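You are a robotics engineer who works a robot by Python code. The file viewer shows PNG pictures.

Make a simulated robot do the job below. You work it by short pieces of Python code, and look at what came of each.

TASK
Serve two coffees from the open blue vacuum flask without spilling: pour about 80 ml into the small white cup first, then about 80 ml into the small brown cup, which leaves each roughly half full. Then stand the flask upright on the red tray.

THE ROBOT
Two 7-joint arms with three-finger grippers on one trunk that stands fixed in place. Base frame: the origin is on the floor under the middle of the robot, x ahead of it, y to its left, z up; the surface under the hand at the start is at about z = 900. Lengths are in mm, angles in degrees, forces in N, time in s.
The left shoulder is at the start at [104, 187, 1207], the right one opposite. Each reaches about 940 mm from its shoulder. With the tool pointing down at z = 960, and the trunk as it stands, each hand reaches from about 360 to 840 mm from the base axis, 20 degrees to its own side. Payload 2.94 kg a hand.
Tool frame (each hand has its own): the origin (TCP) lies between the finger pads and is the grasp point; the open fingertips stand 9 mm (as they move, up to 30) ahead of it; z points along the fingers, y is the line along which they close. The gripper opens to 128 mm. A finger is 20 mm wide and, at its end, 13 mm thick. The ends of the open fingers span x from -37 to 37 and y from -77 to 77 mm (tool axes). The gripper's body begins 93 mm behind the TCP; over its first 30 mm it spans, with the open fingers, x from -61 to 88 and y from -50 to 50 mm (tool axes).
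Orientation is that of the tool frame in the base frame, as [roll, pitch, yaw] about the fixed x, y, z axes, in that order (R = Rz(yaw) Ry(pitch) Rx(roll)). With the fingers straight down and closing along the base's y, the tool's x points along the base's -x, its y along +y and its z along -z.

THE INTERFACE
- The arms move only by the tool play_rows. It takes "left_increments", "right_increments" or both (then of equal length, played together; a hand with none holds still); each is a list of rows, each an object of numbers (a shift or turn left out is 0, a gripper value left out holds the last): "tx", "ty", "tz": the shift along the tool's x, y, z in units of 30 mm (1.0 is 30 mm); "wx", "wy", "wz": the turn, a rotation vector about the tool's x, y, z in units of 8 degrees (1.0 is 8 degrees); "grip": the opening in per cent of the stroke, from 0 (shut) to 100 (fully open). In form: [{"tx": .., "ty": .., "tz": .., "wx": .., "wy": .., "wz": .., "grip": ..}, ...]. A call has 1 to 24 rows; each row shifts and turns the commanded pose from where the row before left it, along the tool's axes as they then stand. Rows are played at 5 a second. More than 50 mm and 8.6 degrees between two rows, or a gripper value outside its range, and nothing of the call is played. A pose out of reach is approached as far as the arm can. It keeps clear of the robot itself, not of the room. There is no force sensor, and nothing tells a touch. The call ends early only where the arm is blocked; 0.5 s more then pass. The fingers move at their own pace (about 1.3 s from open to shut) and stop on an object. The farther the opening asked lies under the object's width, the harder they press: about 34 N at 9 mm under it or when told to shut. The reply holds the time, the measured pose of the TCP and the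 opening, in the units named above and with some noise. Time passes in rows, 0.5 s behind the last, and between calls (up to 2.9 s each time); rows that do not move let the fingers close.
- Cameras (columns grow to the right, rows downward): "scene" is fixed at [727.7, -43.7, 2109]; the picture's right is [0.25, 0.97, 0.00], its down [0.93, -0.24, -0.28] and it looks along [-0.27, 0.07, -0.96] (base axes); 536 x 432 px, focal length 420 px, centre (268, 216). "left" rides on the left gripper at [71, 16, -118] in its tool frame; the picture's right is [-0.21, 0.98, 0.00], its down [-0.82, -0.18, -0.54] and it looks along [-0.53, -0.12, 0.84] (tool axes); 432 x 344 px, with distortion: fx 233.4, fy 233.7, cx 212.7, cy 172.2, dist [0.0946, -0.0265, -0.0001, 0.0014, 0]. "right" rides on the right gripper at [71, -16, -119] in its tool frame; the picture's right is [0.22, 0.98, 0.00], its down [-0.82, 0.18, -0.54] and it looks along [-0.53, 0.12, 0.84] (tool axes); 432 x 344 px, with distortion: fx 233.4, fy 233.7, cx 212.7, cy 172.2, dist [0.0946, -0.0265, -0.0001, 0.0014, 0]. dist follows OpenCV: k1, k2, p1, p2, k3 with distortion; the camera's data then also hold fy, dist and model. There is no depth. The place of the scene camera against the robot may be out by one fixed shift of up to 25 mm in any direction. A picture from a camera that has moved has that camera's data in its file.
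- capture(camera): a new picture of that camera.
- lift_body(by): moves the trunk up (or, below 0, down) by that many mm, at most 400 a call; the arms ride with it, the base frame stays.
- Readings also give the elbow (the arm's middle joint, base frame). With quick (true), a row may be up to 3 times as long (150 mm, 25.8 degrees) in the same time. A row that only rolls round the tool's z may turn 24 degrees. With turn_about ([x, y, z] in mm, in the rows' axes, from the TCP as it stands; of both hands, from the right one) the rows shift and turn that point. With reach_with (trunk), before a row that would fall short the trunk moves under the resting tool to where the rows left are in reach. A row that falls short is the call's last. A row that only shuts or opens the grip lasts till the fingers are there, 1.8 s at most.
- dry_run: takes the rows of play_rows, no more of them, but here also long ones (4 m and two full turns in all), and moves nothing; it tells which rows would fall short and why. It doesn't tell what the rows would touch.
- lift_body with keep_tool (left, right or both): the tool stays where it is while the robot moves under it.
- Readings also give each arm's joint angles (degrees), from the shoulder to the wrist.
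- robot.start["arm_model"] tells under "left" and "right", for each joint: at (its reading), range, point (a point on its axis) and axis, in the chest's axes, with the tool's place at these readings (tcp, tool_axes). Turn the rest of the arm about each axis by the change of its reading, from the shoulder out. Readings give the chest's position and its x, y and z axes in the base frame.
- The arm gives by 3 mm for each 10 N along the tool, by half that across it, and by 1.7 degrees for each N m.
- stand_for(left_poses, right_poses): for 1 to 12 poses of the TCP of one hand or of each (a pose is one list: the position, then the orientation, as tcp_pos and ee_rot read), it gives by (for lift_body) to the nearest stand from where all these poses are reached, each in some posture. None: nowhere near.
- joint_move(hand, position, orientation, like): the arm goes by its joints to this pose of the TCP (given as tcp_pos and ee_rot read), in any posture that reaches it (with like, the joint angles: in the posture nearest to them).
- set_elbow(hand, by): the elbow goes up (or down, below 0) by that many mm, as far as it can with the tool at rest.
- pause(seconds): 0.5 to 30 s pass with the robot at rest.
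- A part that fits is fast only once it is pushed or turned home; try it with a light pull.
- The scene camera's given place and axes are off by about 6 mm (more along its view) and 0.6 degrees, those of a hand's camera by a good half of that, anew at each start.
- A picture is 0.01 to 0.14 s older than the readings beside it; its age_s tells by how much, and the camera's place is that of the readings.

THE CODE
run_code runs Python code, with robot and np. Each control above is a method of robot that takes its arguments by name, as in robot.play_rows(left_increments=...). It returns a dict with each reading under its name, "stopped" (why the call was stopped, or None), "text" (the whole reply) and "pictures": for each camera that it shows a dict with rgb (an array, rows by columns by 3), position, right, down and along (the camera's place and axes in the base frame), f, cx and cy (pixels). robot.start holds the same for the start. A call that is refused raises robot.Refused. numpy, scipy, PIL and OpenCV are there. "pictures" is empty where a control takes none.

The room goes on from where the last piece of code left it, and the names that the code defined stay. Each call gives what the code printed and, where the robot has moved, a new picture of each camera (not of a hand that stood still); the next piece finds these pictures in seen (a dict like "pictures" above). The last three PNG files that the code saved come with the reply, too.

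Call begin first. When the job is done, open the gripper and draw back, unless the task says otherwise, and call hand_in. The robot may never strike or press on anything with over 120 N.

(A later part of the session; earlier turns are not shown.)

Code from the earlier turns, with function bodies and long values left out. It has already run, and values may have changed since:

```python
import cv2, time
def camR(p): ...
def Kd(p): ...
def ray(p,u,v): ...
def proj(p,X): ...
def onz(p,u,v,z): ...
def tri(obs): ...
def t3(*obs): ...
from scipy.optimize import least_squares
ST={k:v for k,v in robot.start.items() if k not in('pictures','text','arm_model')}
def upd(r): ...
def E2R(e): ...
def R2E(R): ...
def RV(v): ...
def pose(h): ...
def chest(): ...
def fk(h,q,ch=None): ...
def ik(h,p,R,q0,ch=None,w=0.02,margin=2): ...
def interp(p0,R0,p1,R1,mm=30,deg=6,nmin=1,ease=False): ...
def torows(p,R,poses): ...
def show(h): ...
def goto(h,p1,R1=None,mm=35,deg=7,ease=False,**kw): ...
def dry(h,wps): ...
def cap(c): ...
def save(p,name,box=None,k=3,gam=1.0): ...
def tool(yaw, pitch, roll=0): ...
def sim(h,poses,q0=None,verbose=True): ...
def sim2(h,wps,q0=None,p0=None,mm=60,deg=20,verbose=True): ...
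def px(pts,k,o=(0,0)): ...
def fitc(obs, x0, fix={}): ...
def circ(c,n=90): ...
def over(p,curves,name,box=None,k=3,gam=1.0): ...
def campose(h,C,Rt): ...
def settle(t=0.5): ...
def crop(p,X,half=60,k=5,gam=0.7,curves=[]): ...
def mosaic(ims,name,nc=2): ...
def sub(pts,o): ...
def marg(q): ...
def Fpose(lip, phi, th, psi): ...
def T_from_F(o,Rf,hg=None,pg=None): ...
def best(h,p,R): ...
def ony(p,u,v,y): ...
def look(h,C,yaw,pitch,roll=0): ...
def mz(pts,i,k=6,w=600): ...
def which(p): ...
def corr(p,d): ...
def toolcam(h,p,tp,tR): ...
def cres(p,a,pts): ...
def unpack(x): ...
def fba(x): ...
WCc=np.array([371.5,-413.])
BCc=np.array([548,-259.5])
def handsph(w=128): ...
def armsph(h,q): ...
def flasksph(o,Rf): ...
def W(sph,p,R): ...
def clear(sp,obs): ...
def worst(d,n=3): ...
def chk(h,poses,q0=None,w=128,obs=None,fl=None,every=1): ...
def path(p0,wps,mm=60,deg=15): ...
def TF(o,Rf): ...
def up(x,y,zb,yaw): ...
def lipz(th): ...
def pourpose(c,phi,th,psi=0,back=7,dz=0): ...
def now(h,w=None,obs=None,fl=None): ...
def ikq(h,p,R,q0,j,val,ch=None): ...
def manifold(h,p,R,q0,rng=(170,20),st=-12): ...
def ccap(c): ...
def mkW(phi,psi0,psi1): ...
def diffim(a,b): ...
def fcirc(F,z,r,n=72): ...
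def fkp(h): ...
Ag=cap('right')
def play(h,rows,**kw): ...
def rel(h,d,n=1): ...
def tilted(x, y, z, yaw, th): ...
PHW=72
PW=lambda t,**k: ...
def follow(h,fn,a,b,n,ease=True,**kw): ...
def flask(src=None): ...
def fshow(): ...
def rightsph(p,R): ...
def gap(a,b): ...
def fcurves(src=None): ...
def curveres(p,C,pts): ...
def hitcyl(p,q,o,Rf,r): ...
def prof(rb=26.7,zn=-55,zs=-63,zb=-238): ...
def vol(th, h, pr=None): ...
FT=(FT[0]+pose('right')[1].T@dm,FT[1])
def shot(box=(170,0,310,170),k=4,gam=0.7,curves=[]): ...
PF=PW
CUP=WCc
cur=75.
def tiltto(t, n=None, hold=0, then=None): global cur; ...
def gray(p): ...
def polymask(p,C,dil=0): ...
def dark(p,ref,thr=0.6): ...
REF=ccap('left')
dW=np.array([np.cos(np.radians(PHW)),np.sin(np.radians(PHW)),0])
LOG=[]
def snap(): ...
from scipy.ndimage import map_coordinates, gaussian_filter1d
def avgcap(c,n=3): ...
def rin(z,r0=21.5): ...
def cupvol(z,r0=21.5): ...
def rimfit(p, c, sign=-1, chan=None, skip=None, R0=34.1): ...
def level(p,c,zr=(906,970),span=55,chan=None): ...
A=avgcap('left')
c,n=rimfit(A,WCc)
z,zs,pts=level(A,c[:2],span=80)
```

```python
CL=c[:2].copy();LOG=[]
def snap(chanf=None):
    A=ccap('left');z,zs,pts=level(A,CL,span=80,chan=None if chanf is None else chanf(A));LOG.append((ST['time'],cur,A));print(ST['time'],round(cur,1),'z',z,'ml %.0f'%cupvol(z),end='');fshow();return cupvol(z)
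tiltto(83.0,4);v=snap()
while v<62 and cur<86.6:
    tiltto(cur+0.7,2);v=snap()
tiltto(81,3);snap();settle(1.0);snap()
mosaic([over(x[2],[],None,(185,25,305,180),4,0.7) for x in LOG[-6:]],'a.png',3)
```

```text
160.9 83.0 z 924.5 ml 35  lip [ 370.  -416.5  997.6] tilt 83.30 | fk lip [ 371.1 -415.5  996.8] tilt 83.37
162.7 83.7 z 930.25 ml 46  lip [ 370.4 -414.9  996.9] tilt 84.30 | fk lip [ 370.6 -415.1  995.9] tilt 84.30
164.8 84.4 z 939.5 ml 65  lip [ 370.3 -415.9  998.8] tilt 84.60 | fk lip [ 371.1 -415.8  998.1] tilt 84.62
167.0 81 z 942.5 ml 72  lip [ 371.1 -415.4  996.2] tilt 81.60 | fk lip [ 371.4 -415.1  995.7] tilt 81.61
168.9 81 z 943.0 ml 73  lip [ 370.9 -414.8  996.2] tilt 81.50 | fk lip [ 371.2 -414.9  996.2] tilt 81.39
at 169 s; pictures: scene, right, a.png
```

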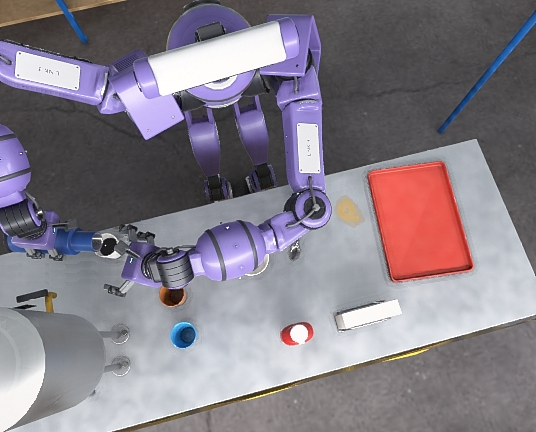

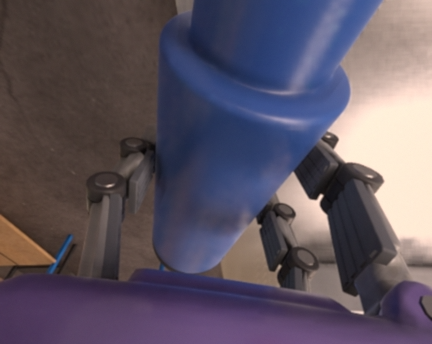

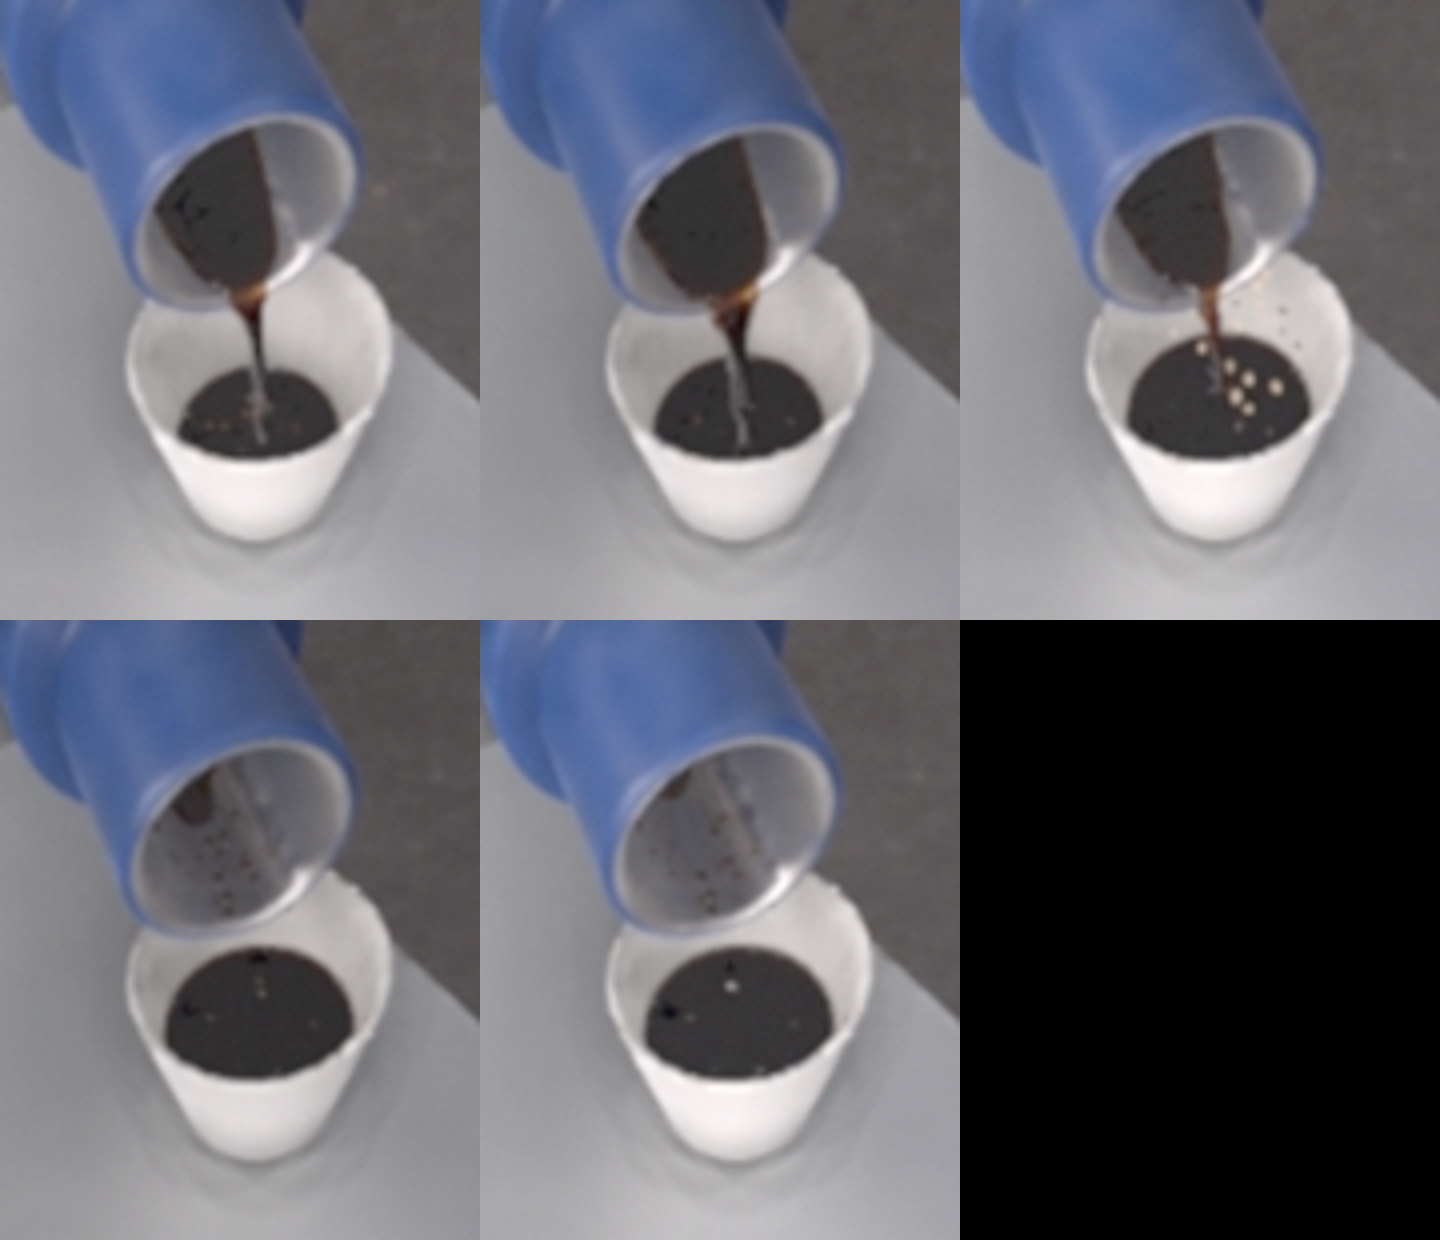

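```python
A=avgcap('left');c,n=rimfit(A,WCc);print(c,n)
z,zs,pts=level(A,c[:2],span=100);print(z,zs,[round(cupvol(z,r0),1) for r0 in(20.3,21.5,22.5)])
print(fitc([(A,pts)],[*c[:2],z,rin(z)],{0:c[0],1:c[1]}),rin(z))
over(A,[circ([*c[:2],973.5,c[2]]),circ([*c[:2],z,rin(z)]),circ([*c[:2],901,25])],'a.png',(200,70,300,170),10,0.7)
save(A,'b.png',gam=0.7)
```

```text
[ 370.57 -413.82   34.21] 14
943.0 [945.75 944.5  945.   943.75 943.5  943.75 943.5  943.   943.5  943.   943.   943.   943.   943.   942.75 942.75 942.75 942.5  942.75 942.5  942.75 942.75
 942.5  942.75 943.   942.75 942.75 943.   943.75 941.75 942.75 944.   942.5  944.25] [np.float64(68.4), np.float64(73.4), np.float64(77.7)]
(array([ 370.57, -413.82,  941.77,   27.6 ]), 0.19) 27.03
at 169 s; pictures: a.png, b.png
```

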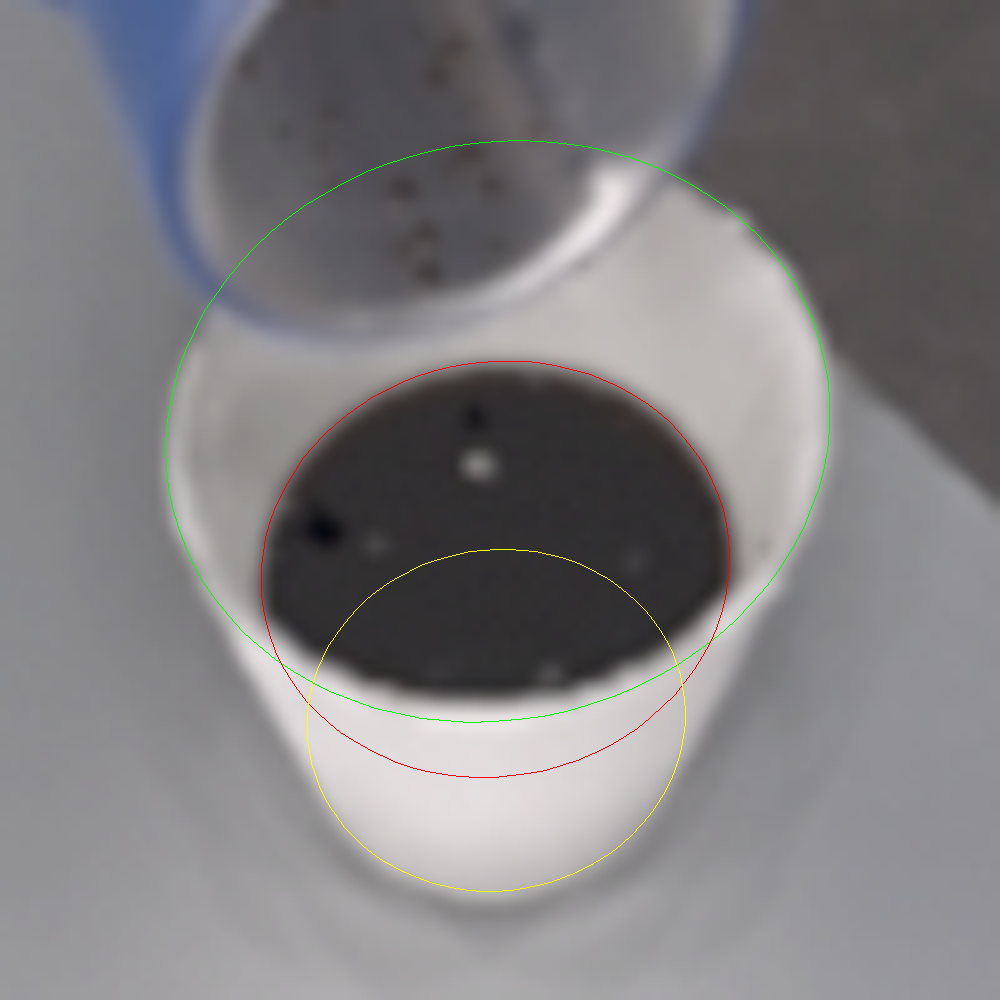

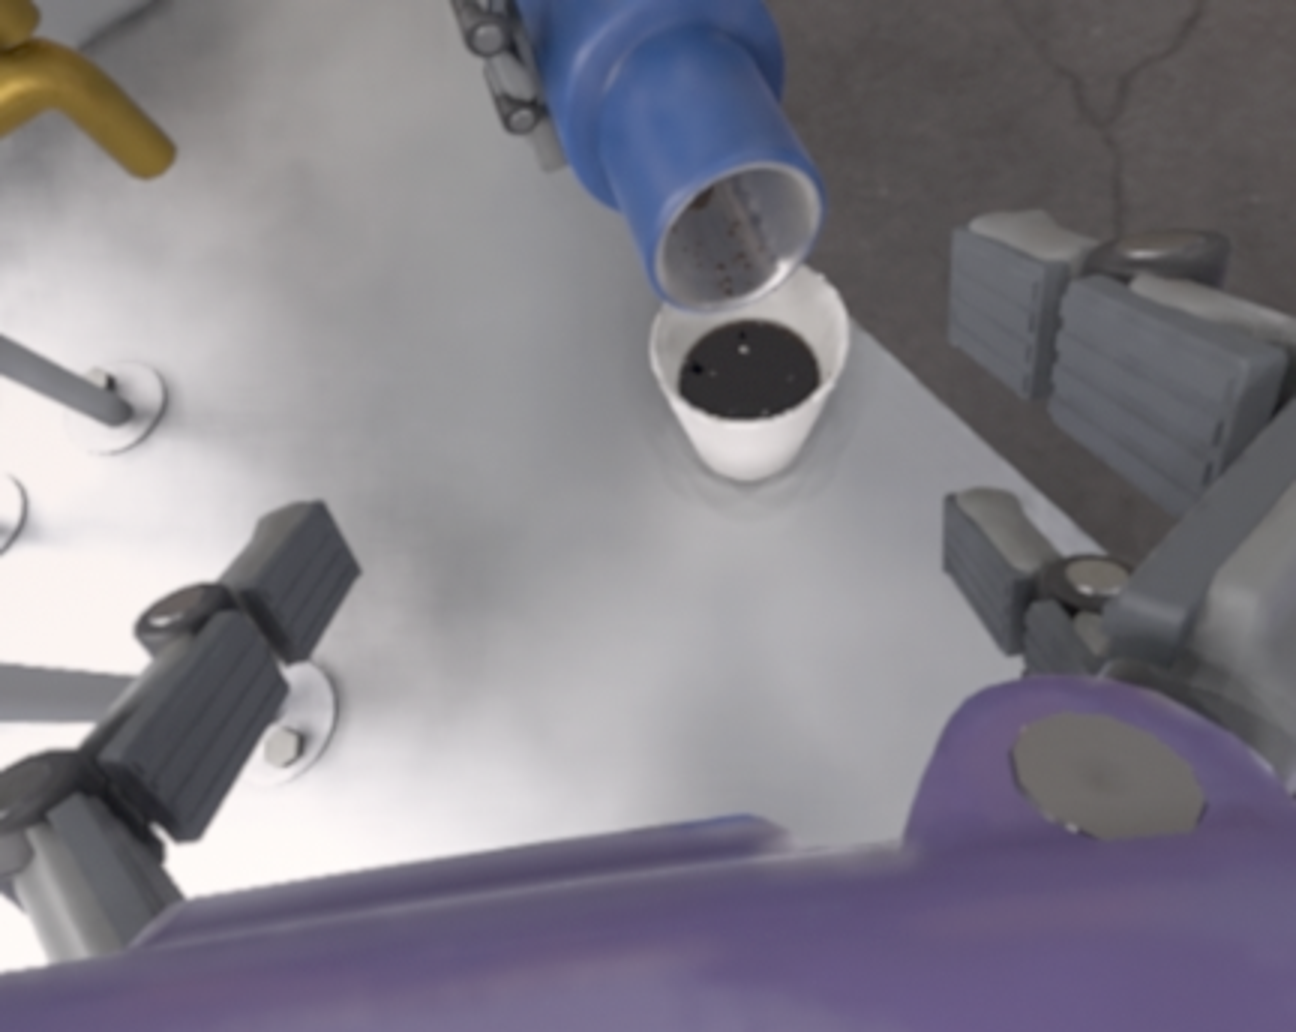

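```python
def rin(z,r0=22.5): return r0+(31.7-r0)*(z-903.5)/70
def cupvol(z,r0=22.5):
    r=rin(z,r0);return np.pi*(z-903.5)/3*(r0*r0+r0*r+r*r)/1000-1
LOG=[];snap()
tiltto(83.4,4,then=[(84.6,3,3),(81.5,3,0)]);snap();settle(1.0);snap()
mosaic([over(x[2],[],None,(185,25,305,180),4,0.7) for x in LOG[-6:]],'a.png',3)
```

```text
168.9 81 z 942.0 ml 75  lip [ 370.9 -414.8  996.2] tilt 81.50 | fk lip [ 371.2 -414.9  996.2] tilt 81.39
171.8 81.5 z 945.0 ml 82  lip [ 372.4 -416.2  995.8] tilt 81.80 | fk lip [ 372.8 -416.   996.9] tilt 81.84
173.7 81.5 z 945.5 ml 84  lip [ 372.4 -415.9  995.9] tilt 81.80 | fk lip [ 372.5 -415.9  996.4] tilt 82.01
at 174 s; pictures: scene, a.png
```

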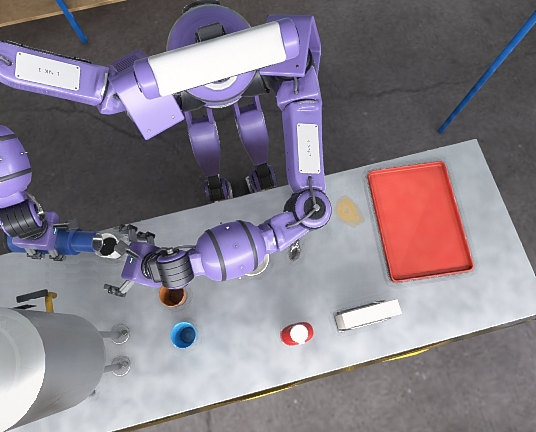

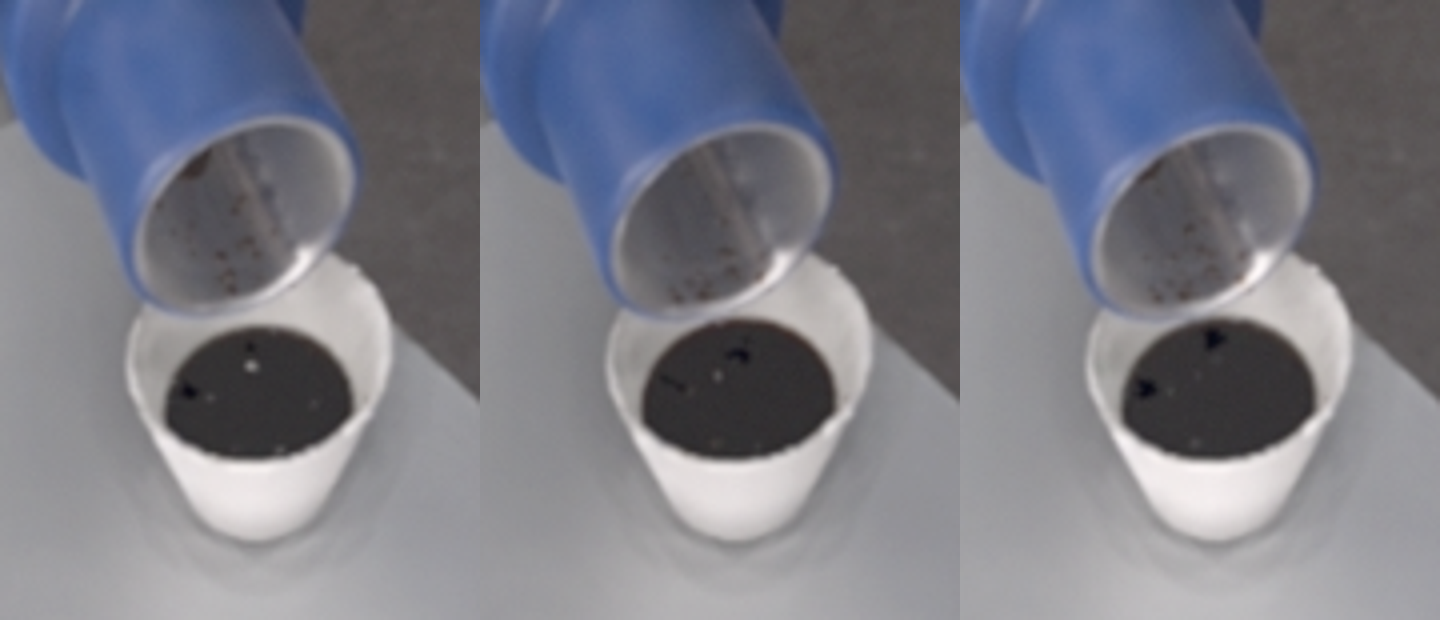

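```python
tiltto(74,6);tiltto(66,8);settle(1.0);fshow();now('right',fl=FT)
A=avgcap('left');c,n=rimfit(A,WCc);print(c,n)
z,zs,pts=level(A,c[:2],span=100);print(z,cupvol(z),fitc([(A,pts)],[*c[:2],z,rin(z)],{0:c[0],1:c[1]}),rin(z));AW=A
save(A,'a.png',gam=0.7)
PHB=5
PB=lambda t,**k: pourpose(BCc,PHB,t,0,**{'back':3,**k})
TR=[PW(55,dz=20),PW(50,dz=95),pourpose(np.array([490,-320.]),40,50,0,dz=95),PB(50,dz=95),PB(55,dz=20)]
q=chk('right',path(pose('right'),TR,50,10),None,74,fl=FT,every=2)
q=chk('right',[PB(t) for t in(60,70,78,82,85,88,92)],q,74,fl=FT)
for C,yaw in(([623,-152,1195],-118),([590,-135,1195],-105)):
    VB=look('left',C,yaw,42);print(VB[0],[round(gap(W(handsph(128),*VB),rightsph(*PB(t)))) for t in(55,65,72,80,86,92)])
    chk('left',path(pose('left'),[([500,-200,1130],tool(-100,45,0)),VB],80))
```

```text
lip [ 370.8 -414.3 1046.9] tilt 66.30 | fk lip [ 371.2 -414.2 1047.1] tilt 66.34
  clearance hand white:71 tap:72 lever:75 | arm urn:195 lever:201 tap:201 | fl table:32 white:37 tap:97
[ 370.97 -413.19   34.13] 31
946.25 85.38248763589063 (array([ 370.97, -413.19,  946.5 ,   28.09]), 0.15) 28.11857142857143
[ 330. -536. 1041.] q[ 80. 141. -76. 112. -50.  67. -87.] e0/0 elb[  12. -486. 1388.] | hand tap:72 lever:76 | arm urn:204 | fl table:45 white:62
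[ 331. -532. 1106.] q[ 84. 143. -73. 105. -41.  78. -92.] e0/0 elb[  -3. -483. 1385.] | hand tap:78 lever:81 | arm urn:217 | fl table:99 tap:100
[ 347. -497. 1150.] q[ 84. 145. -66. 107. -37.  80. -79.] e0/0 elb[ -11. -475. 1392.] | hand tap:80 lever:91 | arm urn:213 | fl tap:97 lever:106
[ 379. -431. 1150.] q[ 84. 145. -59. 118. -40.  70. -50.] e0/0 elb[ -12. -473. 1394.] | hand tap:82 urn:97 | arm urn:203 | fl white:77 tap:98
[ 403. -365. 1150.] q[ 77. 145. -46. 127. -44.  61. -20.] e0/0 elb[   3. -463. 1414.] | hand urn:106 tap:115 | arm urn:208 | fl white:64 urn:120
[ 420. -301. 1150.] q[ 65. 145. -27. 134. -49.  55.  14.] e0/0 elb[  36. -444. 1444.] | hand urn:135 white:146 | arm urn:228 | fl white:81 urn:136
[ 426. -268. 1106.] q[ 49. 144. -14. 137. -56.  49.  36.] e0/0 elb[  85. -432. 1461.] | hand white:119 brown:130 | arm urn:232 | fl white:81 table:99
[ 424. -269. 1062.] q[ 41. 143. -12. 139. -61.  44.  39.] e0/0 elb[ 116. -430. 1461.] | hand white:85 brown:94 | arm urn:222 | fl table:58 white:70
[ 420. -269. 1029.] q[ 30. 142.  -8. 137. -62.  44.  40.] e0/0 elb[ 150. -427. 1457.] | hand white:65 brown:74 | arm urn:205 | fl table:32 brown:52
[ 414. -269. 1013.] q[ 18. 142.   1. 131. -54.  51.  34.] e0/0 elb[ 188. -421. 1450.] | hand white:58 brown:72 | arm urn:177 | fl brown:30 table:32
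[ 413. -270.  998.] q[  8. 144.   8. 125. -48.  55.  30.] e0/0 elb[ 223. -408. 1443.] | hand white:54 table:68 | arm urn:154 | fl brown:13 table:32
[ 413. -270. 1005.] q[  5. 145.  10. 122. -45.  60.  27.] e0/0 elb[ 232. -403. 1442.] | hand white:56 brown:74 | arm urn:145 | fl brown:13 table:47
[ 414. -269. 1012.] q[  3. 145.  13. 119. -43.  64.  26.] e0/0 elb[ 239. -402. 1439.] | hand white:60 brown:75 | arm urn:137 | fl brown:14 table:60
[ 415. -269. 1019.] q[  1. 145.  15. 116. -41.  68.  25.] e0/0 elb[ 246. -401. 1435.] | hand white:64 brown:76 | arm urn:130 | fl brown:16 white:72
[ 417. -269. 1028.] q[ -3. 145.  19. 113. -40.  74.  24.] e0/0 elb[ 256. -400. 1428.] | hand white:70 brown:78 | arm urn:120 | fl brown:17 white:78
[ 618.26 -194.99 1063.28] [51, 47, 54, 41, 34, 29]
[ 463. -305. 1084.] q[110.  27. -58.  90. -74.  62. -31.] e0/0 elb[ 469.  182. 1158.] | hand urn:101 brown:104 | arm lid:134
[ 482. -252. 1107.] q[110.  35. -57.  97. -75.  62. -24.] e0/0 elb[ 468.  233. 1178.] | hand brown:120 blue:138 | arm lid:158
[ 500. -200. 1130.] q[111.  43. -55. 102. -74.  64. -18.] e0/0 elb[ 460.  280. 1198.] | hand brown:144 blue:152 | arm lid:182
[ 559. -197. 1097.] q[107.  37. -53.  84. -68.  72. -42.] e0/0 elb[ 465.  252. 1165.] | hand blue:108 brown:118 | arm ketcap:112
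[ 618. -195. 1063.] q[108.  29. -52.  60. -64.  83. -65.] e0/0 elb[ 469.  196. 1155.] | hand ketcap:72 blue:75 | arm ketcap:48
[ 595.05 -177.95 1063.28] [49, 47, 42, 27, 24, 23]
[ 463. -305. 1084.] q[110.  27. -58.  90. -74.  62. -31.] e0/0 elb[ 469.  182. 1158.] | hand urn:101 brown:104 | arm lid:134
[ 482. -252. 1107.] q[110.  35. -57.  97. -75.  62. -24.] e0/0 elb[ 468.  233. 1178.] | hand brown:120 blue:138 | arm lid:158
[ 500. -200. 1130.] q[111.  43. -55. 102. -74.  64. -18.] e0/0 elb[ 460.  280. 1198.] | hand brown:144 blue:152 | arm lid:182
[ 548. -189. 1097.] q[106.  42. -55.  93. -72.  66. -32.] e0/0 elb[ 459.  279. 1169.] | hand blue:110 brown:121 | arm ketcap:132
[ 595. -178. 1063.] q[103.  39. -54.  82. -69.  69. -45.] e0/0 elb[ 459.  267. 1145.] | hand blue:76 ketcap:81 | arm ketcap:83
at 178 s; pictures: scene, right, a.png
```

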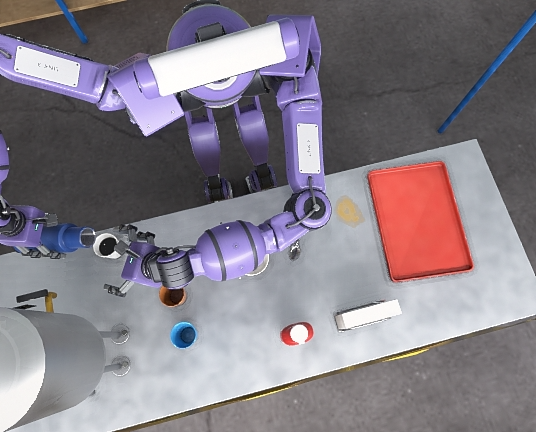

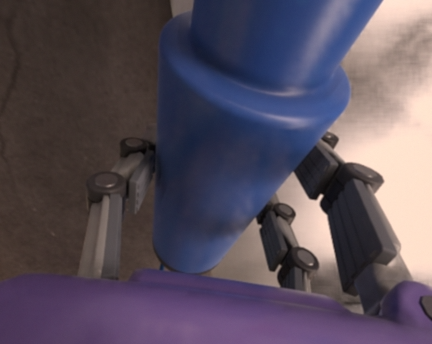

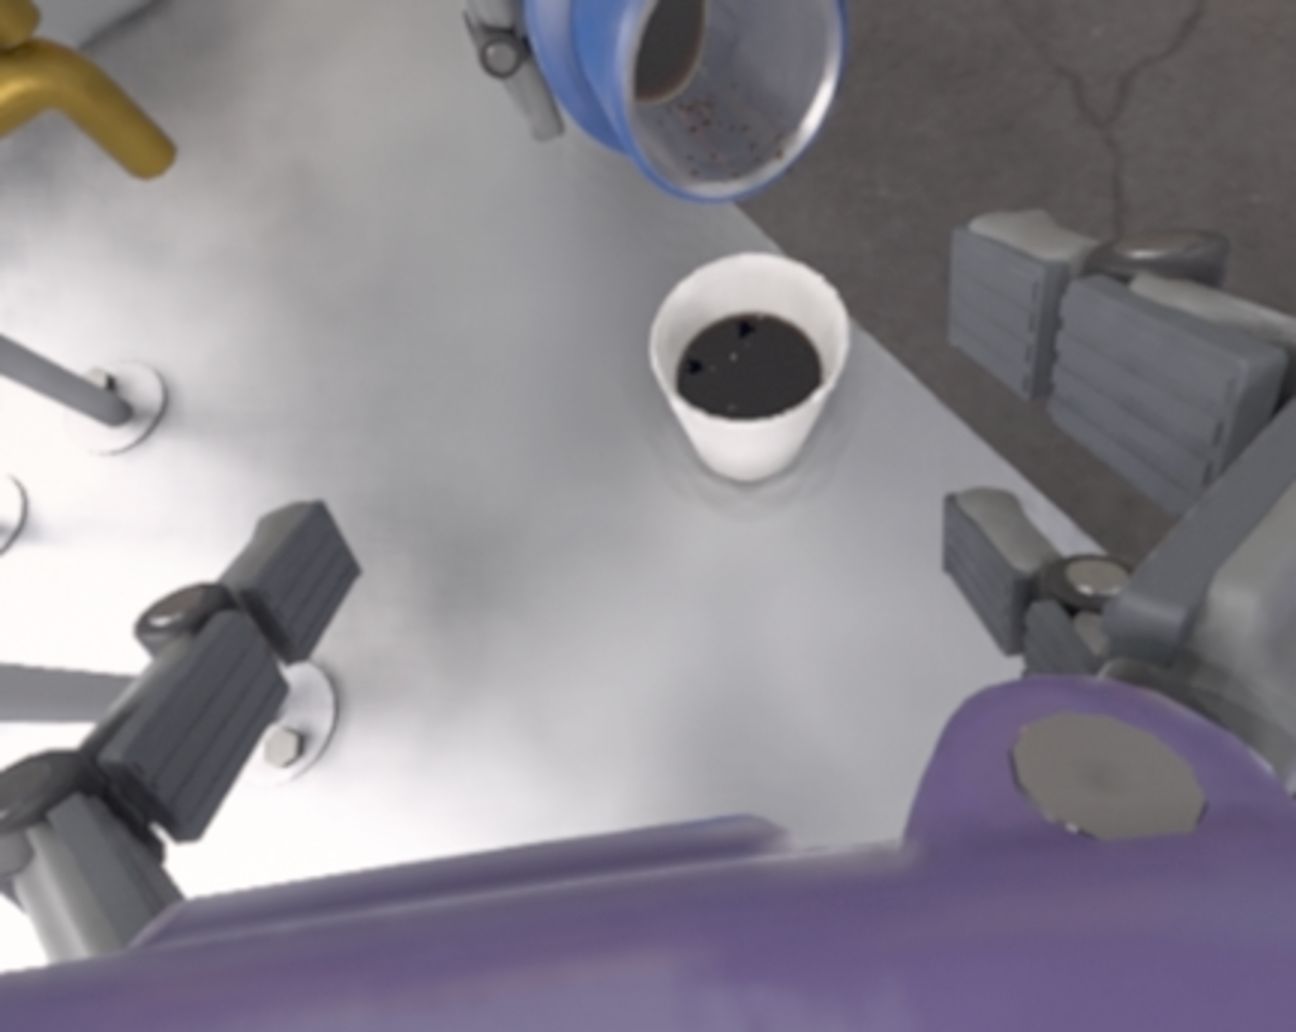

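```python
goto('left',[500,-200,1130],tool(-100,45,0),mm=25);now('left')
goto('left',[560,-20,1220],tool(-80,45,0),mm=30);now('left')
for psi in(0,-15,-25):
    PB=lambda t,psi=psi,**k: pourpose(BCc,PHB,t,psi,**{'back':3,**k})
    TR=[PW(55,dz=20),PW(50,dz=95),pourpose(np.array([490,-320.]),40,50,psi/2,dz=95),PB(50,dz=95),PB(55,dz=20)]
    print('psi',psi)
    q=chk('right',path(pose('right'),TR,50,10),None,74,fl=FT,every=3)
    q=chk('right',[PB(t) for t in(60,70,78,82,85,88,92)],q,74,fl=FT,every=2)
    dry('right',TR+[PB(t) for t in(60,70,78,85,92)])
```

```text
left t 180.4 [499.0, -198.0, 1129.2] [-179.8, -45.1, -100.0] grip 127.9 q [110.5, 43.6, -55.1, 102.7, -74.9, 63.9, -17.5] elb [459.6, 284.5, 1195.3]
  err [-1.   2.  -0.8] [-0.12 -0.12  0.14]
  clearance hand brown:144 blue:152 bowl:178 | arm lid:182 ketcap:184 ket:206
left t 182.3 [560.1, -21.7, 1220.1] [180.0, -45.0, -80.0] grip 127.9 q [111.2, 68.6, -47.0, 106.5, -66.2, 69.2, -12.0] elb [388.7, 419.0, 1249.8]
  err [ 0.1 -1.7  0.1] [ 0.  0. -0.]
  clearance hand ketcap:132 ket:170 bowl:241 | arm lid:239 table:264 ketcap:299
psi 0
[ 330. -536. 1041.] q[ 80. 142. -75. 112. -50.  68. -87.] e0/0 elb[  12. -486. 1385.] | hand tap:72 lever:75 | arm urn:204 | fl table:45 white:62
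[ 332. -530. 1150.] q[ 84. 144. -68. 100. -37.  86. -91.] e0/0 elb[  -6. -481. 1384.] | hand tap:89 lever:97 | arm urn:220 | fl tap:108 lever:112
[ 379. -431. 1150.] q[ 85. 145. -58. 118. -40.  71. -50.] e0/0 elb[ -12. -475. 1389.] | hand tap:82 urn:97 | arm urn:203 | fl white:77 tap:98
[ 412. -333. 1150.] q[ 73. 145. -37. 131. -46.  58.  -3.] e0/0 elb[  16. -456. 1424.] | hand urn:118 tap:140 | arm urn:217 | fl white:67 urn:127
[ 426. -268. 1106.] q[ 50. 144. -14. 137. -56.  50.  35.] e0/0 elb[  84. -433. 1457.] | hand white:119 brown:130 | arm urn:232 | fl white:81 table:99
[ 424. -269. 1062.] q[ 42. 143. -12. 139. -61.  45.  39.] e0/0 elb[ 114. -431. 1457.] | hand white:85 brown:94 | arm urn:223 | fl table:58 white:70
[ 420. -269. 1029.] q[ 31. 142.  -8. 137. -62.  44.  40.] e0/0 elb[ 148. -429. 1454.] | hand white:65 brown:74 | arm urn:205 | fl table:32 brown:52
[ 413. -270.  998.] q[  9. 144.   7. 125. -48.  56.  30.] e0/0 elb[ 221. -409. 1441.] | hand white:54 table:68 | arm urn:154 | fl brown:13 table:32
[ 414. -269. 1012.] q[  4. 145.  12. 119. -43.  65.  26.] e0/0 elb[ 237. -403. 1437.] | hand white:60 brown:75 | arm urn:138 | fl brown:14 table:60
[ 417. -269. 1028.] q[ -2. 145.  19. 113. -39.  75.  24.] e0/0 elb[ 255. -401. 1426.] | hand white:70 brown:78 | arm urn:120 | fl brown:17 white:78
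every row is in reach
psi -15
[ 330. -536. 1041.] q[ 80. 142. -75. 112. -50.  68. -87.] e0/0 elb[  12. -486. 1385.] | hand tap:72 lever:75 | arm urn:204 | fl table:45 white:62
[ 332. -530. 1150.] q[ 84. 144. -68. 100. -37.  86. -91.] e0/0 elb[  -6. -481. 1384.] | hand tap:89 lever:97 | arm urn:220 | fl tap:108 lever:112
[ 395. -398. 1150.] q[ 72. 145. -50. 117. -32.  68. -47.] e0/0 elb[  18. -461. 1419.] | hand tap:88 urn:92 | arm urn:178 | fl white:65 tap:109
[ 420. -302. 1150.] q[ 66. 145. -34. 128. -33.  55.  -9.] e0/0 elb[  35. -449. 1436.] | hand urn:122 white:141 | arm urn:198 | fl white:80 urn:136
[ 424. -270. 1063.] q[ 49. 141. -26. 135. -42.  41.   9.] e0/0 elb[  96. -451. 1441.] | hand white:82 brown:83 | arm urn:191 | fl table:59 white:69
[ 420. -270. 1029.] q[ 40. 138. -22. 133. -44.  42.  11.] e0/0 elb[ 128. -457. 1432.] | hand brown:63 white:65 | arm urn:176 | fl table:32 brown:53
[ 413. -271.  998.] q[ 13. 138.  -1. 122. -36.  55.   9.] e0/0 elb[ 203. -443. 1421.] | hand white:48 table:58 | arm urn:125 | fl brown:13 table:32
[ 414. -271. 1012.] q[  7. 141.   5. 116. -31.  63.   8.] e0/0 elb[ 222. -429. 1423.] | hand white:57 table:69 | arm urn:107 | fl brown:15 table:61
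[ 417. -270. 1028.] q[  1. 144.   9. 110. -26.  72.   6.] e0/0 elb[ 243. -412. 1425.] | hand white:65 urn:73 | arm urn:90 | fl brown:17 blue:78
every row is in reach
psi -25
[ 330. -536. 1041.] q[ 80. 142. -75. 112. -50.  68. -87.] e0/0 elb[  12. -486. 1385.] | hand tap:72 lever:75 | arm urn:204 | fl table:45 white:62
[ 332. -530. 1150.] q[ 84. 144. -68. 100. -37.  86. -91.] e0/0 elb[  -6. -481. 1384.] | hand tap:89 lever:97 | arm urn:220 | fl tap:108 lever:112
[ 395. -399. 1150.] q[ 73. 141. -50. 114. -31.  73. -49.] e0/0 elb[  31. -474. 1407.] | hand tap:83 urn:87 | arm urn:162 | fl white:65 tap:109
[ 429. -270. 1150.] q[ 60. 145. -32. 127. -22.  52. -13.] e0/0 elb[  52. -445. 1444.] | hand urn:124 white:150 | arm urn:185 | fl white:106 table:140
[ 424. -271. 1063.] q[ 50. 139. -32. 131. -28.  43. -12.] e0/0 elb[  98. -461. 1431.] | hand brown:76 white:83 | arm urn:168 | fl table:58 white:70
[ 420. -271. 1029.] q[ 41. 136. -28. 129. -31.  43.  -9.] e0/0 elb[ 127. -468. 1420.] | hand brown:57 white:59 | arm urn:153 | fl table:32 brown:52
[ 413. -272.  998.] q[ 13. 135.  -5. 118. -27.  57.  -5.] e0/0 elb[ 199. -457. 1407.] | hand white:40 table:53 | arm urn:101 | fl brown:13 table:32
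[ 414. -272. 1012.] q[  6. 138.   1. 113. -23.  65.  -5.] e0/0 elb[ 219. -442. 1412.] | hand white:51 urn:58 | arm urn:83 | fl brown:14 table:60
[ 417. -271. 1028.] q[  0. 141.   5. 107. -18.  73.  -5.] e0/0 elb[ 241. -425. 1415.] | hand urn:41 white:64 | arm urn:65 | fl brown:17 white:78
every row is in reach
at 182 s; pictures: scene, left
```

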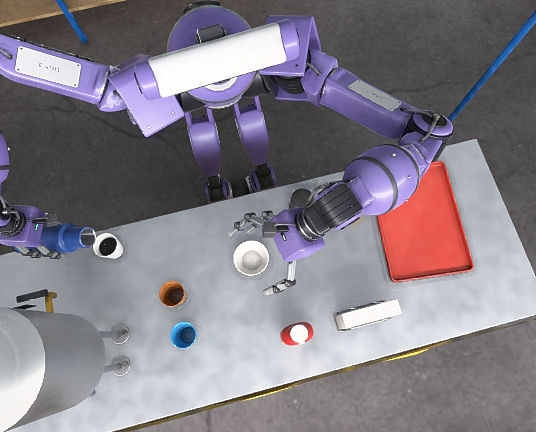

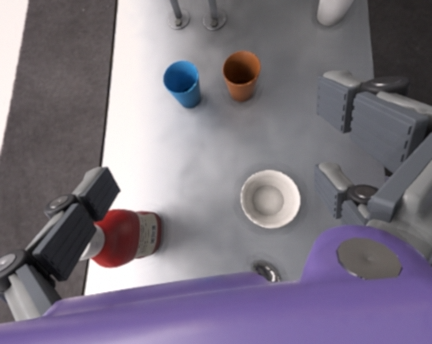

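```python
PSI=-12
PB=lambda t,**k: pourpose(BCc,PHB,t,PSI,**{'back':3,**k})
follow('right',lambda t:PW(t,back=3,dz=(66-t)*95/16),66,50,16);now('right',fl=FT);fshow()
def trans(s):
    c=WCc*(1-s)+BCc*s+np.array([10,10])*4*s*(1-s)
    return pourpose(c,PHW+(PHB-PHW)*s,50,PSI*s,back=3,dz=95)
follow('right',trans,0,0.5,16);now('right',fl=FT);fshow()
follow('right',trans,0.5,1,16);now('right',fl=FT);fshow()
A=cap('right');save(diffim(Ag,A),'a.png',k=2)
manifold('right',*pose('right'),ST['right_joint angles'],rng=(170,-40))
```

```text
right t 185.9 [333.0, -526.8, 1148.9] [179.9, -19.8, 71.7] grip 73.2 q [83.1, 144.0, -67.4, 100.5, -36.7, 84.7, -91.0] elb [-2.7, -477.2, 1389.1]
  clearance hand tap:88 lever:97 lever2:101 | arm urn:218 lever2:284 lever:285 | fl tap:107 lever:111 lever2:116
  lip [ 371.2 -416.7 1211.6] tilt 50.20 | fk lip [ 371.8 -417.6 1212. ] tilt 50.18
right t 189.6 [376.1, -401.3, 1150.9] [-174.7, -20.2, 40.7] grip 73.2 q [92.1, 141.6, -59.4, 120.5, -42.4, 74.5, -36.2] elb [-10.0, -492.7, 1367.0]
  clearance hand tap:103 urn:109 lever:121 | arm urn:202 tap:277 lever:283 | fl white:69 tap:121 urn:124
  lip [ 468.1 -330.1 1214. ] tilt 49.90 | fk lip [ 466.5 -329.7 1213.4] tilt 49.99
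right t 193.3 [427.4, -266.7, 1150.2] [-170.5, -20.5, 9.5] grip 73.2 q [80.8, 128.3, -32.5, 133.2, -55.1, 65.1, 27.9] elb [72.8, -509.2, 1366.1]
  clearance hand urn:145 white:154 brown:162 | arm urn:210 tap:286 lever:300 | fl white:107 table:140 brown:148
  lip [ 543.3 -256.8 1213.4] tilt 49.83 | fk lip [ 542.3 -257.3 1213.3] tilt 49.85
   [ -39.  223.  -95.  129.   82.  117. -100.] [ 355.    5. 1277.] urn:219
   [-27. 223. -84. 129.  78. 107. -98.] [ 326.   15. 1329.] urn:223
   [-15. 221. -74. 129.  73.  96. -95.] [ 292.   13. 1382.] urn:227
   [ -3. 217. -63. 129.  68.  84. -91.] [ 251.   -4. 1434.] urn:230
   [  9. 210. -53. 129.  61.  72. -85.] [ 203.  -39. 1483.] urn:232
   [ 21. 200. -43. 130.  49.  59. -75.] [ 148.  -99. 1523.] urn:233
   [ 33. 186. -34. 130.  30.  46. -56.] [  94. -190. 1544.] urn:232
   [ 45. 168. -27. 131.  -2.  41. -24.] [  54. -307. 1526.] urn:228
   [ 57. 150. -24. 132. -33.  47.   6.] [  45. -415. 1469.] urn:220
   [ 69. 136. -26. 132. -48.  58.  21.] [  59. -481. 1407.] urn:214
   [ 81. 128. -32. 133. -55.  65.  28.] [  76. -511. 1365.] urn:209
   [ 93. 124. -41. 134. -59.  70.  32.] [  88. -526. 1339.] urn:207
   [105. 121. -51. 134. -62.  73.  34.] [  97. -533. 1321.] urn:205
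   [117. 120. -62. 135. -64.  76.  35.] [ 104. -538. 1309.] urn:204
   [129. 119. -73. 135. -65.  78.  36.] [ 109. -541. 1298.] urn:202
   [141. 119. -85. 135. -67.  80.  37.] [ 115. -544. 1289.] urn:201
   [153. 119. -96. 135. -69.  81.  38.] [ 120. -545. 1279.] urn:199
   [ 165.  119. -107.  135.  -70.   83.   38.] [ 125. -547. 1270.] urn:197
at 193 s; pictures: scene, right, a.png
```

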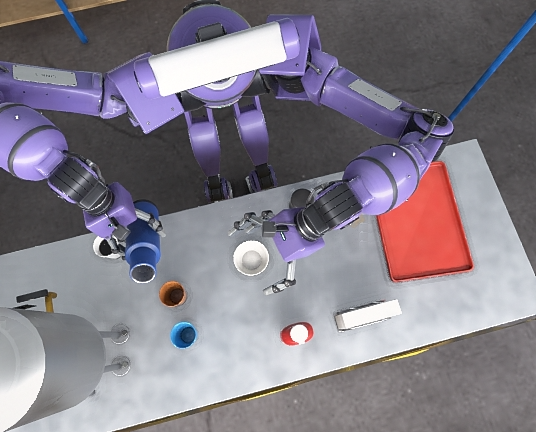

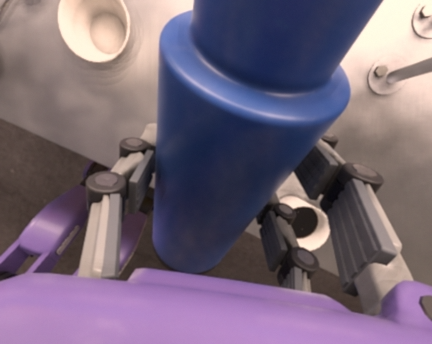

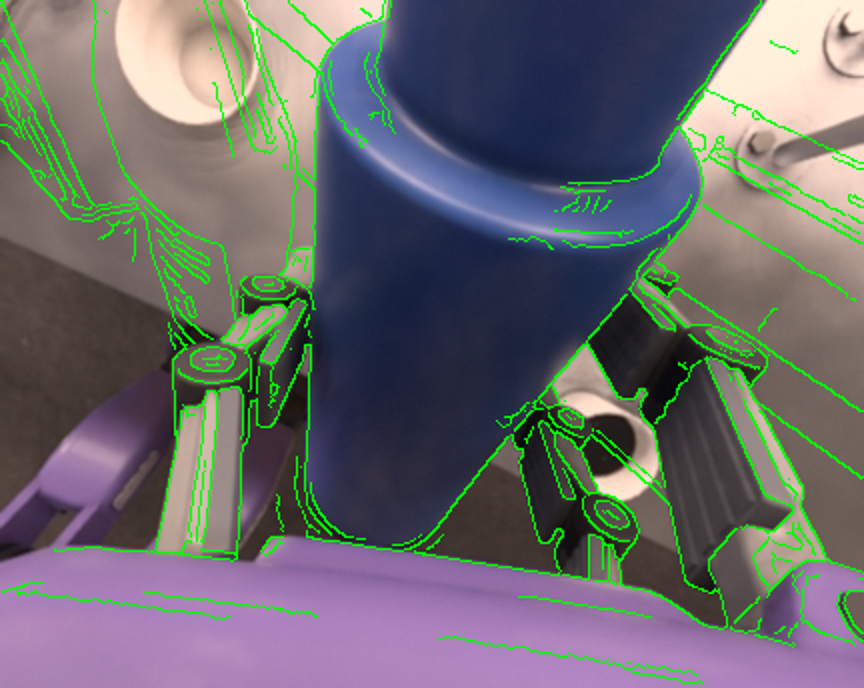

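```python
follow('right',lambda t:PB(t,dz=10+(66-t)*85/16),50,66,20);now('right',fl=FT);fshow()
follow('right',lambda t:PB(t,dz=5+(76-t)*0.5),66,76,10);now('right',fl=FT);fshow()
chk('right',[PB(t) for t in(78,82,85,88,92)],None,74,fl=FT)
for C,yaw,pt in(([640,-160,1195],-122,44),([632,-148,1200],-118,44),([650,-175,1200],-130,46)):
    VB=look('left',C,yaw,pt);print(VB[0],[round(gap(W(handsph(128),*VB),rightsph(*PB(t)))) for t in(72,80,86,92)])
    chk('left',path(pose('left'),[([625,-120,1170],tool(-105,45,0)),VB],60))
```

```text
right t 197.5 [416.9, -270.2, 1029.0] [-169.0, -4.5, 9.0] grip 73.2 q [67.6, 114.8, -34.6, 132.4, -64.7, 69.2, 33.7] elb [149.7, -532.6, 1315.8]
  clearance hand white:63 brown:68 table:93 | arm urn:159 tap:188 lever:206 | fl table:41 brown:48 white:68
  lip [ 545.8 -259.9 1057.5] tilt 65.89 | fk lip [ 544.4 -259.8 1057.9] tilt 65.84
right t 199.9 [413.0, -271.9, 1008.9] [-168.3, 5.9, 9.1] grip 73.2 q [67.6, 104.3, -34.3, 126.6, -65.2, 82.3, 36.9] elb [192.1, -537.3, 1265.3]
  clearance hand white:55 brown:69 table:72 | arm urn:123 tap:146 lever:168 | fl brown:26 table:40 white:65
  lip [ 544.9 -261.1 1013.6] tilt 76.32 | fk lip [ 543.9 -261.7 1012.5] tilt 76.30
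[ 413. -271.  998.] q[ 68. 102. -35. 126. -66.  84.  37.] e0/0 elb[ 200. -539. 1252.] | hand white:51 table:60 | arm urn:117 | fl brown:13 table:33
[ 413. -270. 1005.] q[ 70.  99. -36. 123. -64.  90.  39.] e0/0 elb[ 215. -536. 1238.] | hand white:55 table:66 | arm urn:104 | fl brown:13 table:48
[ 414. -270. 1012.] q[ 72.  96. -36. 120. -63.  94.  40.] e0/0 elb[ 226. -534. 1230.] | hand white:57 brown:71 | arm urn:94 | fl brown:15 table:61
[ 415. -270. 1019.] q[ 74.  94. -37. 118. -62.  98.  41.] e0/0 elb[ 237. -530. 1222.] | hand white:61 brown:73 | arm urn:85 | fl brown:16 white:73
[ 417. -270. 1028.] q[ 77.  91. -38. 115. -60. 103.  42.] e0/0 elb[ 252. -525. 1213.] | hand white:66 brown:75 | arm urn:73 | fl brown:17 white:78
[ 634.72 -198.64 1061.96] [60, 67, 60, 54]
[ 581.  -55. 1205.] q[111.  60. -48.  97. -65.  72. -23.] e0/0 elb[ 416.  375. 1234.] | hand ketcap:126 ket:158 | arm lid:226
[ 603.  -88. 1187.] q[112.  52. -50.  86. -63.  76. -35.] e0/0 elb[ 441.  330. 1221.] | hand ketcap:124 ket:156 | arm ketcap:202
[ 625. -120. 1170.] q[113.  43. -51.  73. -62.  82. -47.] e0/0 elb[ 459.  276. 1214.] | hand ketcap:103 ket:150 | arm ketcap:157
[ 628. -146. 1134.] q[112.  38. -52.  67. -62.  83. -55.] e0/0 elb[ 466.  244. 1197.] | hand ketcap:84 ket:120 | arm ketcap:116
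[ 631. -172. 1098.] q[112.  31. -53.  58. -63.  85. -64.] e0/0 elb[ 469.  205. 1184.] | hand ketcap:82 ket:98 | arm ketcap:78
[ 635. -199. 1062.] q[113.  24. -54.  47. -63.  89. -74.] e0/0 elb[ 468.  158. 1174.] | hand blue:73 ketcap:80 | arm ketcap:48
[ 629.43 -186.91 1066.96] [65, 67, 61, 55]
[ 581.  -55. 1205.] q[111.  60. -48.  97. -65.  72. -23.] e0/0 elb[ 416.  375. 1234.] | hand ketcap:126 ket:158 | arm lid:226
[ 603.  -88. 1187.] q[112.  52. -50.  86. -63.  76. -35.] e0/0 elb[ 441.  330. 1221.] | hand ketcap:124 ket:156 | arm ketcap:202
[ 625. -120. 1170.] q[113.  43. -51.  73. -62.  82. -47.] e0/0 elb[ 459.  276. 1214.] | hand ketcap:103 ket:150 | arm ketcap:157
[ 626. -142. 1136.] q[112.  39. -52.  69. -63.  82. -53.] e0/0 elb[ 464.  252. 1197.] | hand ketcap:83 ket:120 | arm ketcap:120
[ 628. -165. 1101.] q[111.  34. -53.  63. -63.  83. -59.] e0/0 elb[ 468.  224. 1182.] | hand ketcap:79 ket:98 | arm ketcap:85
[ 629. -187. 1067.] q[111.  29. -54.  56. -63.  85. -67.] e0/0 elb[ 469.  191. 1168.] | hand ketcap:78 blue:79 | arm ketcap:54
[ 642.4  -208.95 1065.8 ] [66, 73, 65, 58]
[ 581.  -55. 1205.] q[111.  60. -48.  97. -65.  72. -23.] e0/0 elb[ 416.  375. 1234.] | hand ketcap:126 ket:158 | arm lid:226
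[ 603.  -88. 1187.] q[112.  52. -50.  86. -63.  76. -35.] e0/0 elb[ 441.  330. 1221.] | hand ketcap:124 ket:156 | arm ketcap:202
[ 625. -120. 1170.] q[113.  43. -51.  73. -62.  82. -47.] e0/0 elb[ 459.  276. 1214.] | hand ketcap:103 ket:150 | arm ketcap:157
[ 631. -150. 1135.] q[114.  36. -52.  63. -62.  86. -58.] e0/0 elb[ 467.  229. 1202.] | hand ketcap:89 ket:124 | arm ketcap:115
[ 637. -179. 1101.] q[116.  27. -54.  49. -62.  91. -71.] e0/0 elb[ 469.  171. 1197.] | hand ketcap:87 ket:104 | arm ketcap:81
[ 642. -209. 1066.] q[121.  12. -56.  21. -64.  99. -90.] e0/0 elb[ 452.   76. 1208.] | hand blue:77 ket:98 | arm ketcap:70
at 200 s; pictures: scene, right
```

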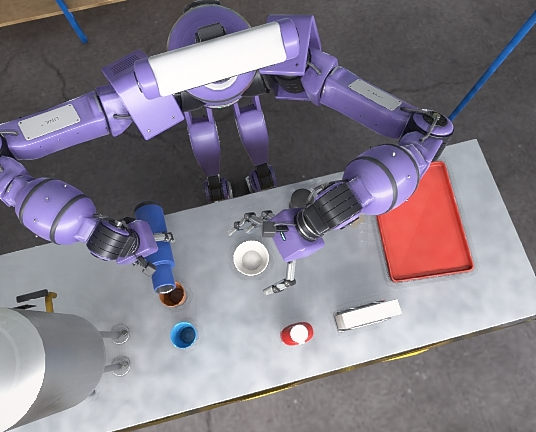

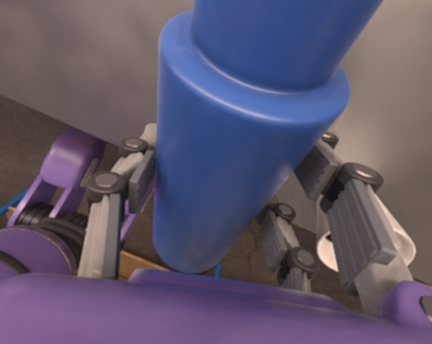

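```python
VB=look('left',[632,-150,1198],-118,43)
goto('left',[622,-120,1170],tool(-105,45,0),mm=25);now('left')
goto('left',(pose('left')[0]+VB[0])/2,tool(-111,44,0),mm=20);now('left')
goto('left',*VB,mm=15);now('left');settle()
print('gap',gap(W(handsph(128),*pose('left')),rightsph(*pose('right'))))
A=avgcap('left');over(A,[circ([*BCc,973.5,34])]+fcurves(),'a.png',(160,0,340,180),6,0.6)
B=ccap('scene');over(B,[circ([*BCc,973.5,34])]+fcurves(),'b.png',(130,245,210,325),12)
```

```text
left t 201.8 [623.2, -116.9, 1166.9] [-179.9, -45.1, -105.1] grip 127.9 q [112.8, 43.6, -50.4, 74.2, -62.5, 81.4, -46.6] elb [461.5, 277.7, 1213.2]
  err [ 1.2  3.1 -3.1] [-0.11 -0.04 -0.03]
  clearance hand ketcap:100 ket:146 bowl:190 | arm ketcap:157 lid:190 ket:194
left t 203.4 [624.7, -156.0, 1116.2] [179.8, -45.9, -110.8] grip 127.9 q [110.7, 36.6, -51.9, 67.9, -63.3, 81.6, -54.8] elb [465.6, 245.4, 1185.2]
  err [-1.07 -2.07 -0.05] [0.14 0.09 0.06]
  clearance hand ketcap:79 ket:106 blue:133 | arm ketcap:100 ket:140 lid:164
left t 205.1 [626.9, -190.1, 1067.3] [-179.8, -46.9, -118.0] grip 127.9 q [109.8, 28.4, -53.3, 57.2, -63.6, 83.7, -66.3] elb [471.7, 191.3, 1164.6]
  err [-1.44  0.86  1.7 ] [ 0.02 -0.17  0.15]
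  clearance hand ketcap:77 blue:79 ket:87 | arm ketcap:51 ket:91 lid:140
gap 67.50486622903219
at 206 s; pictures: scene, left, a.png, b.png
```

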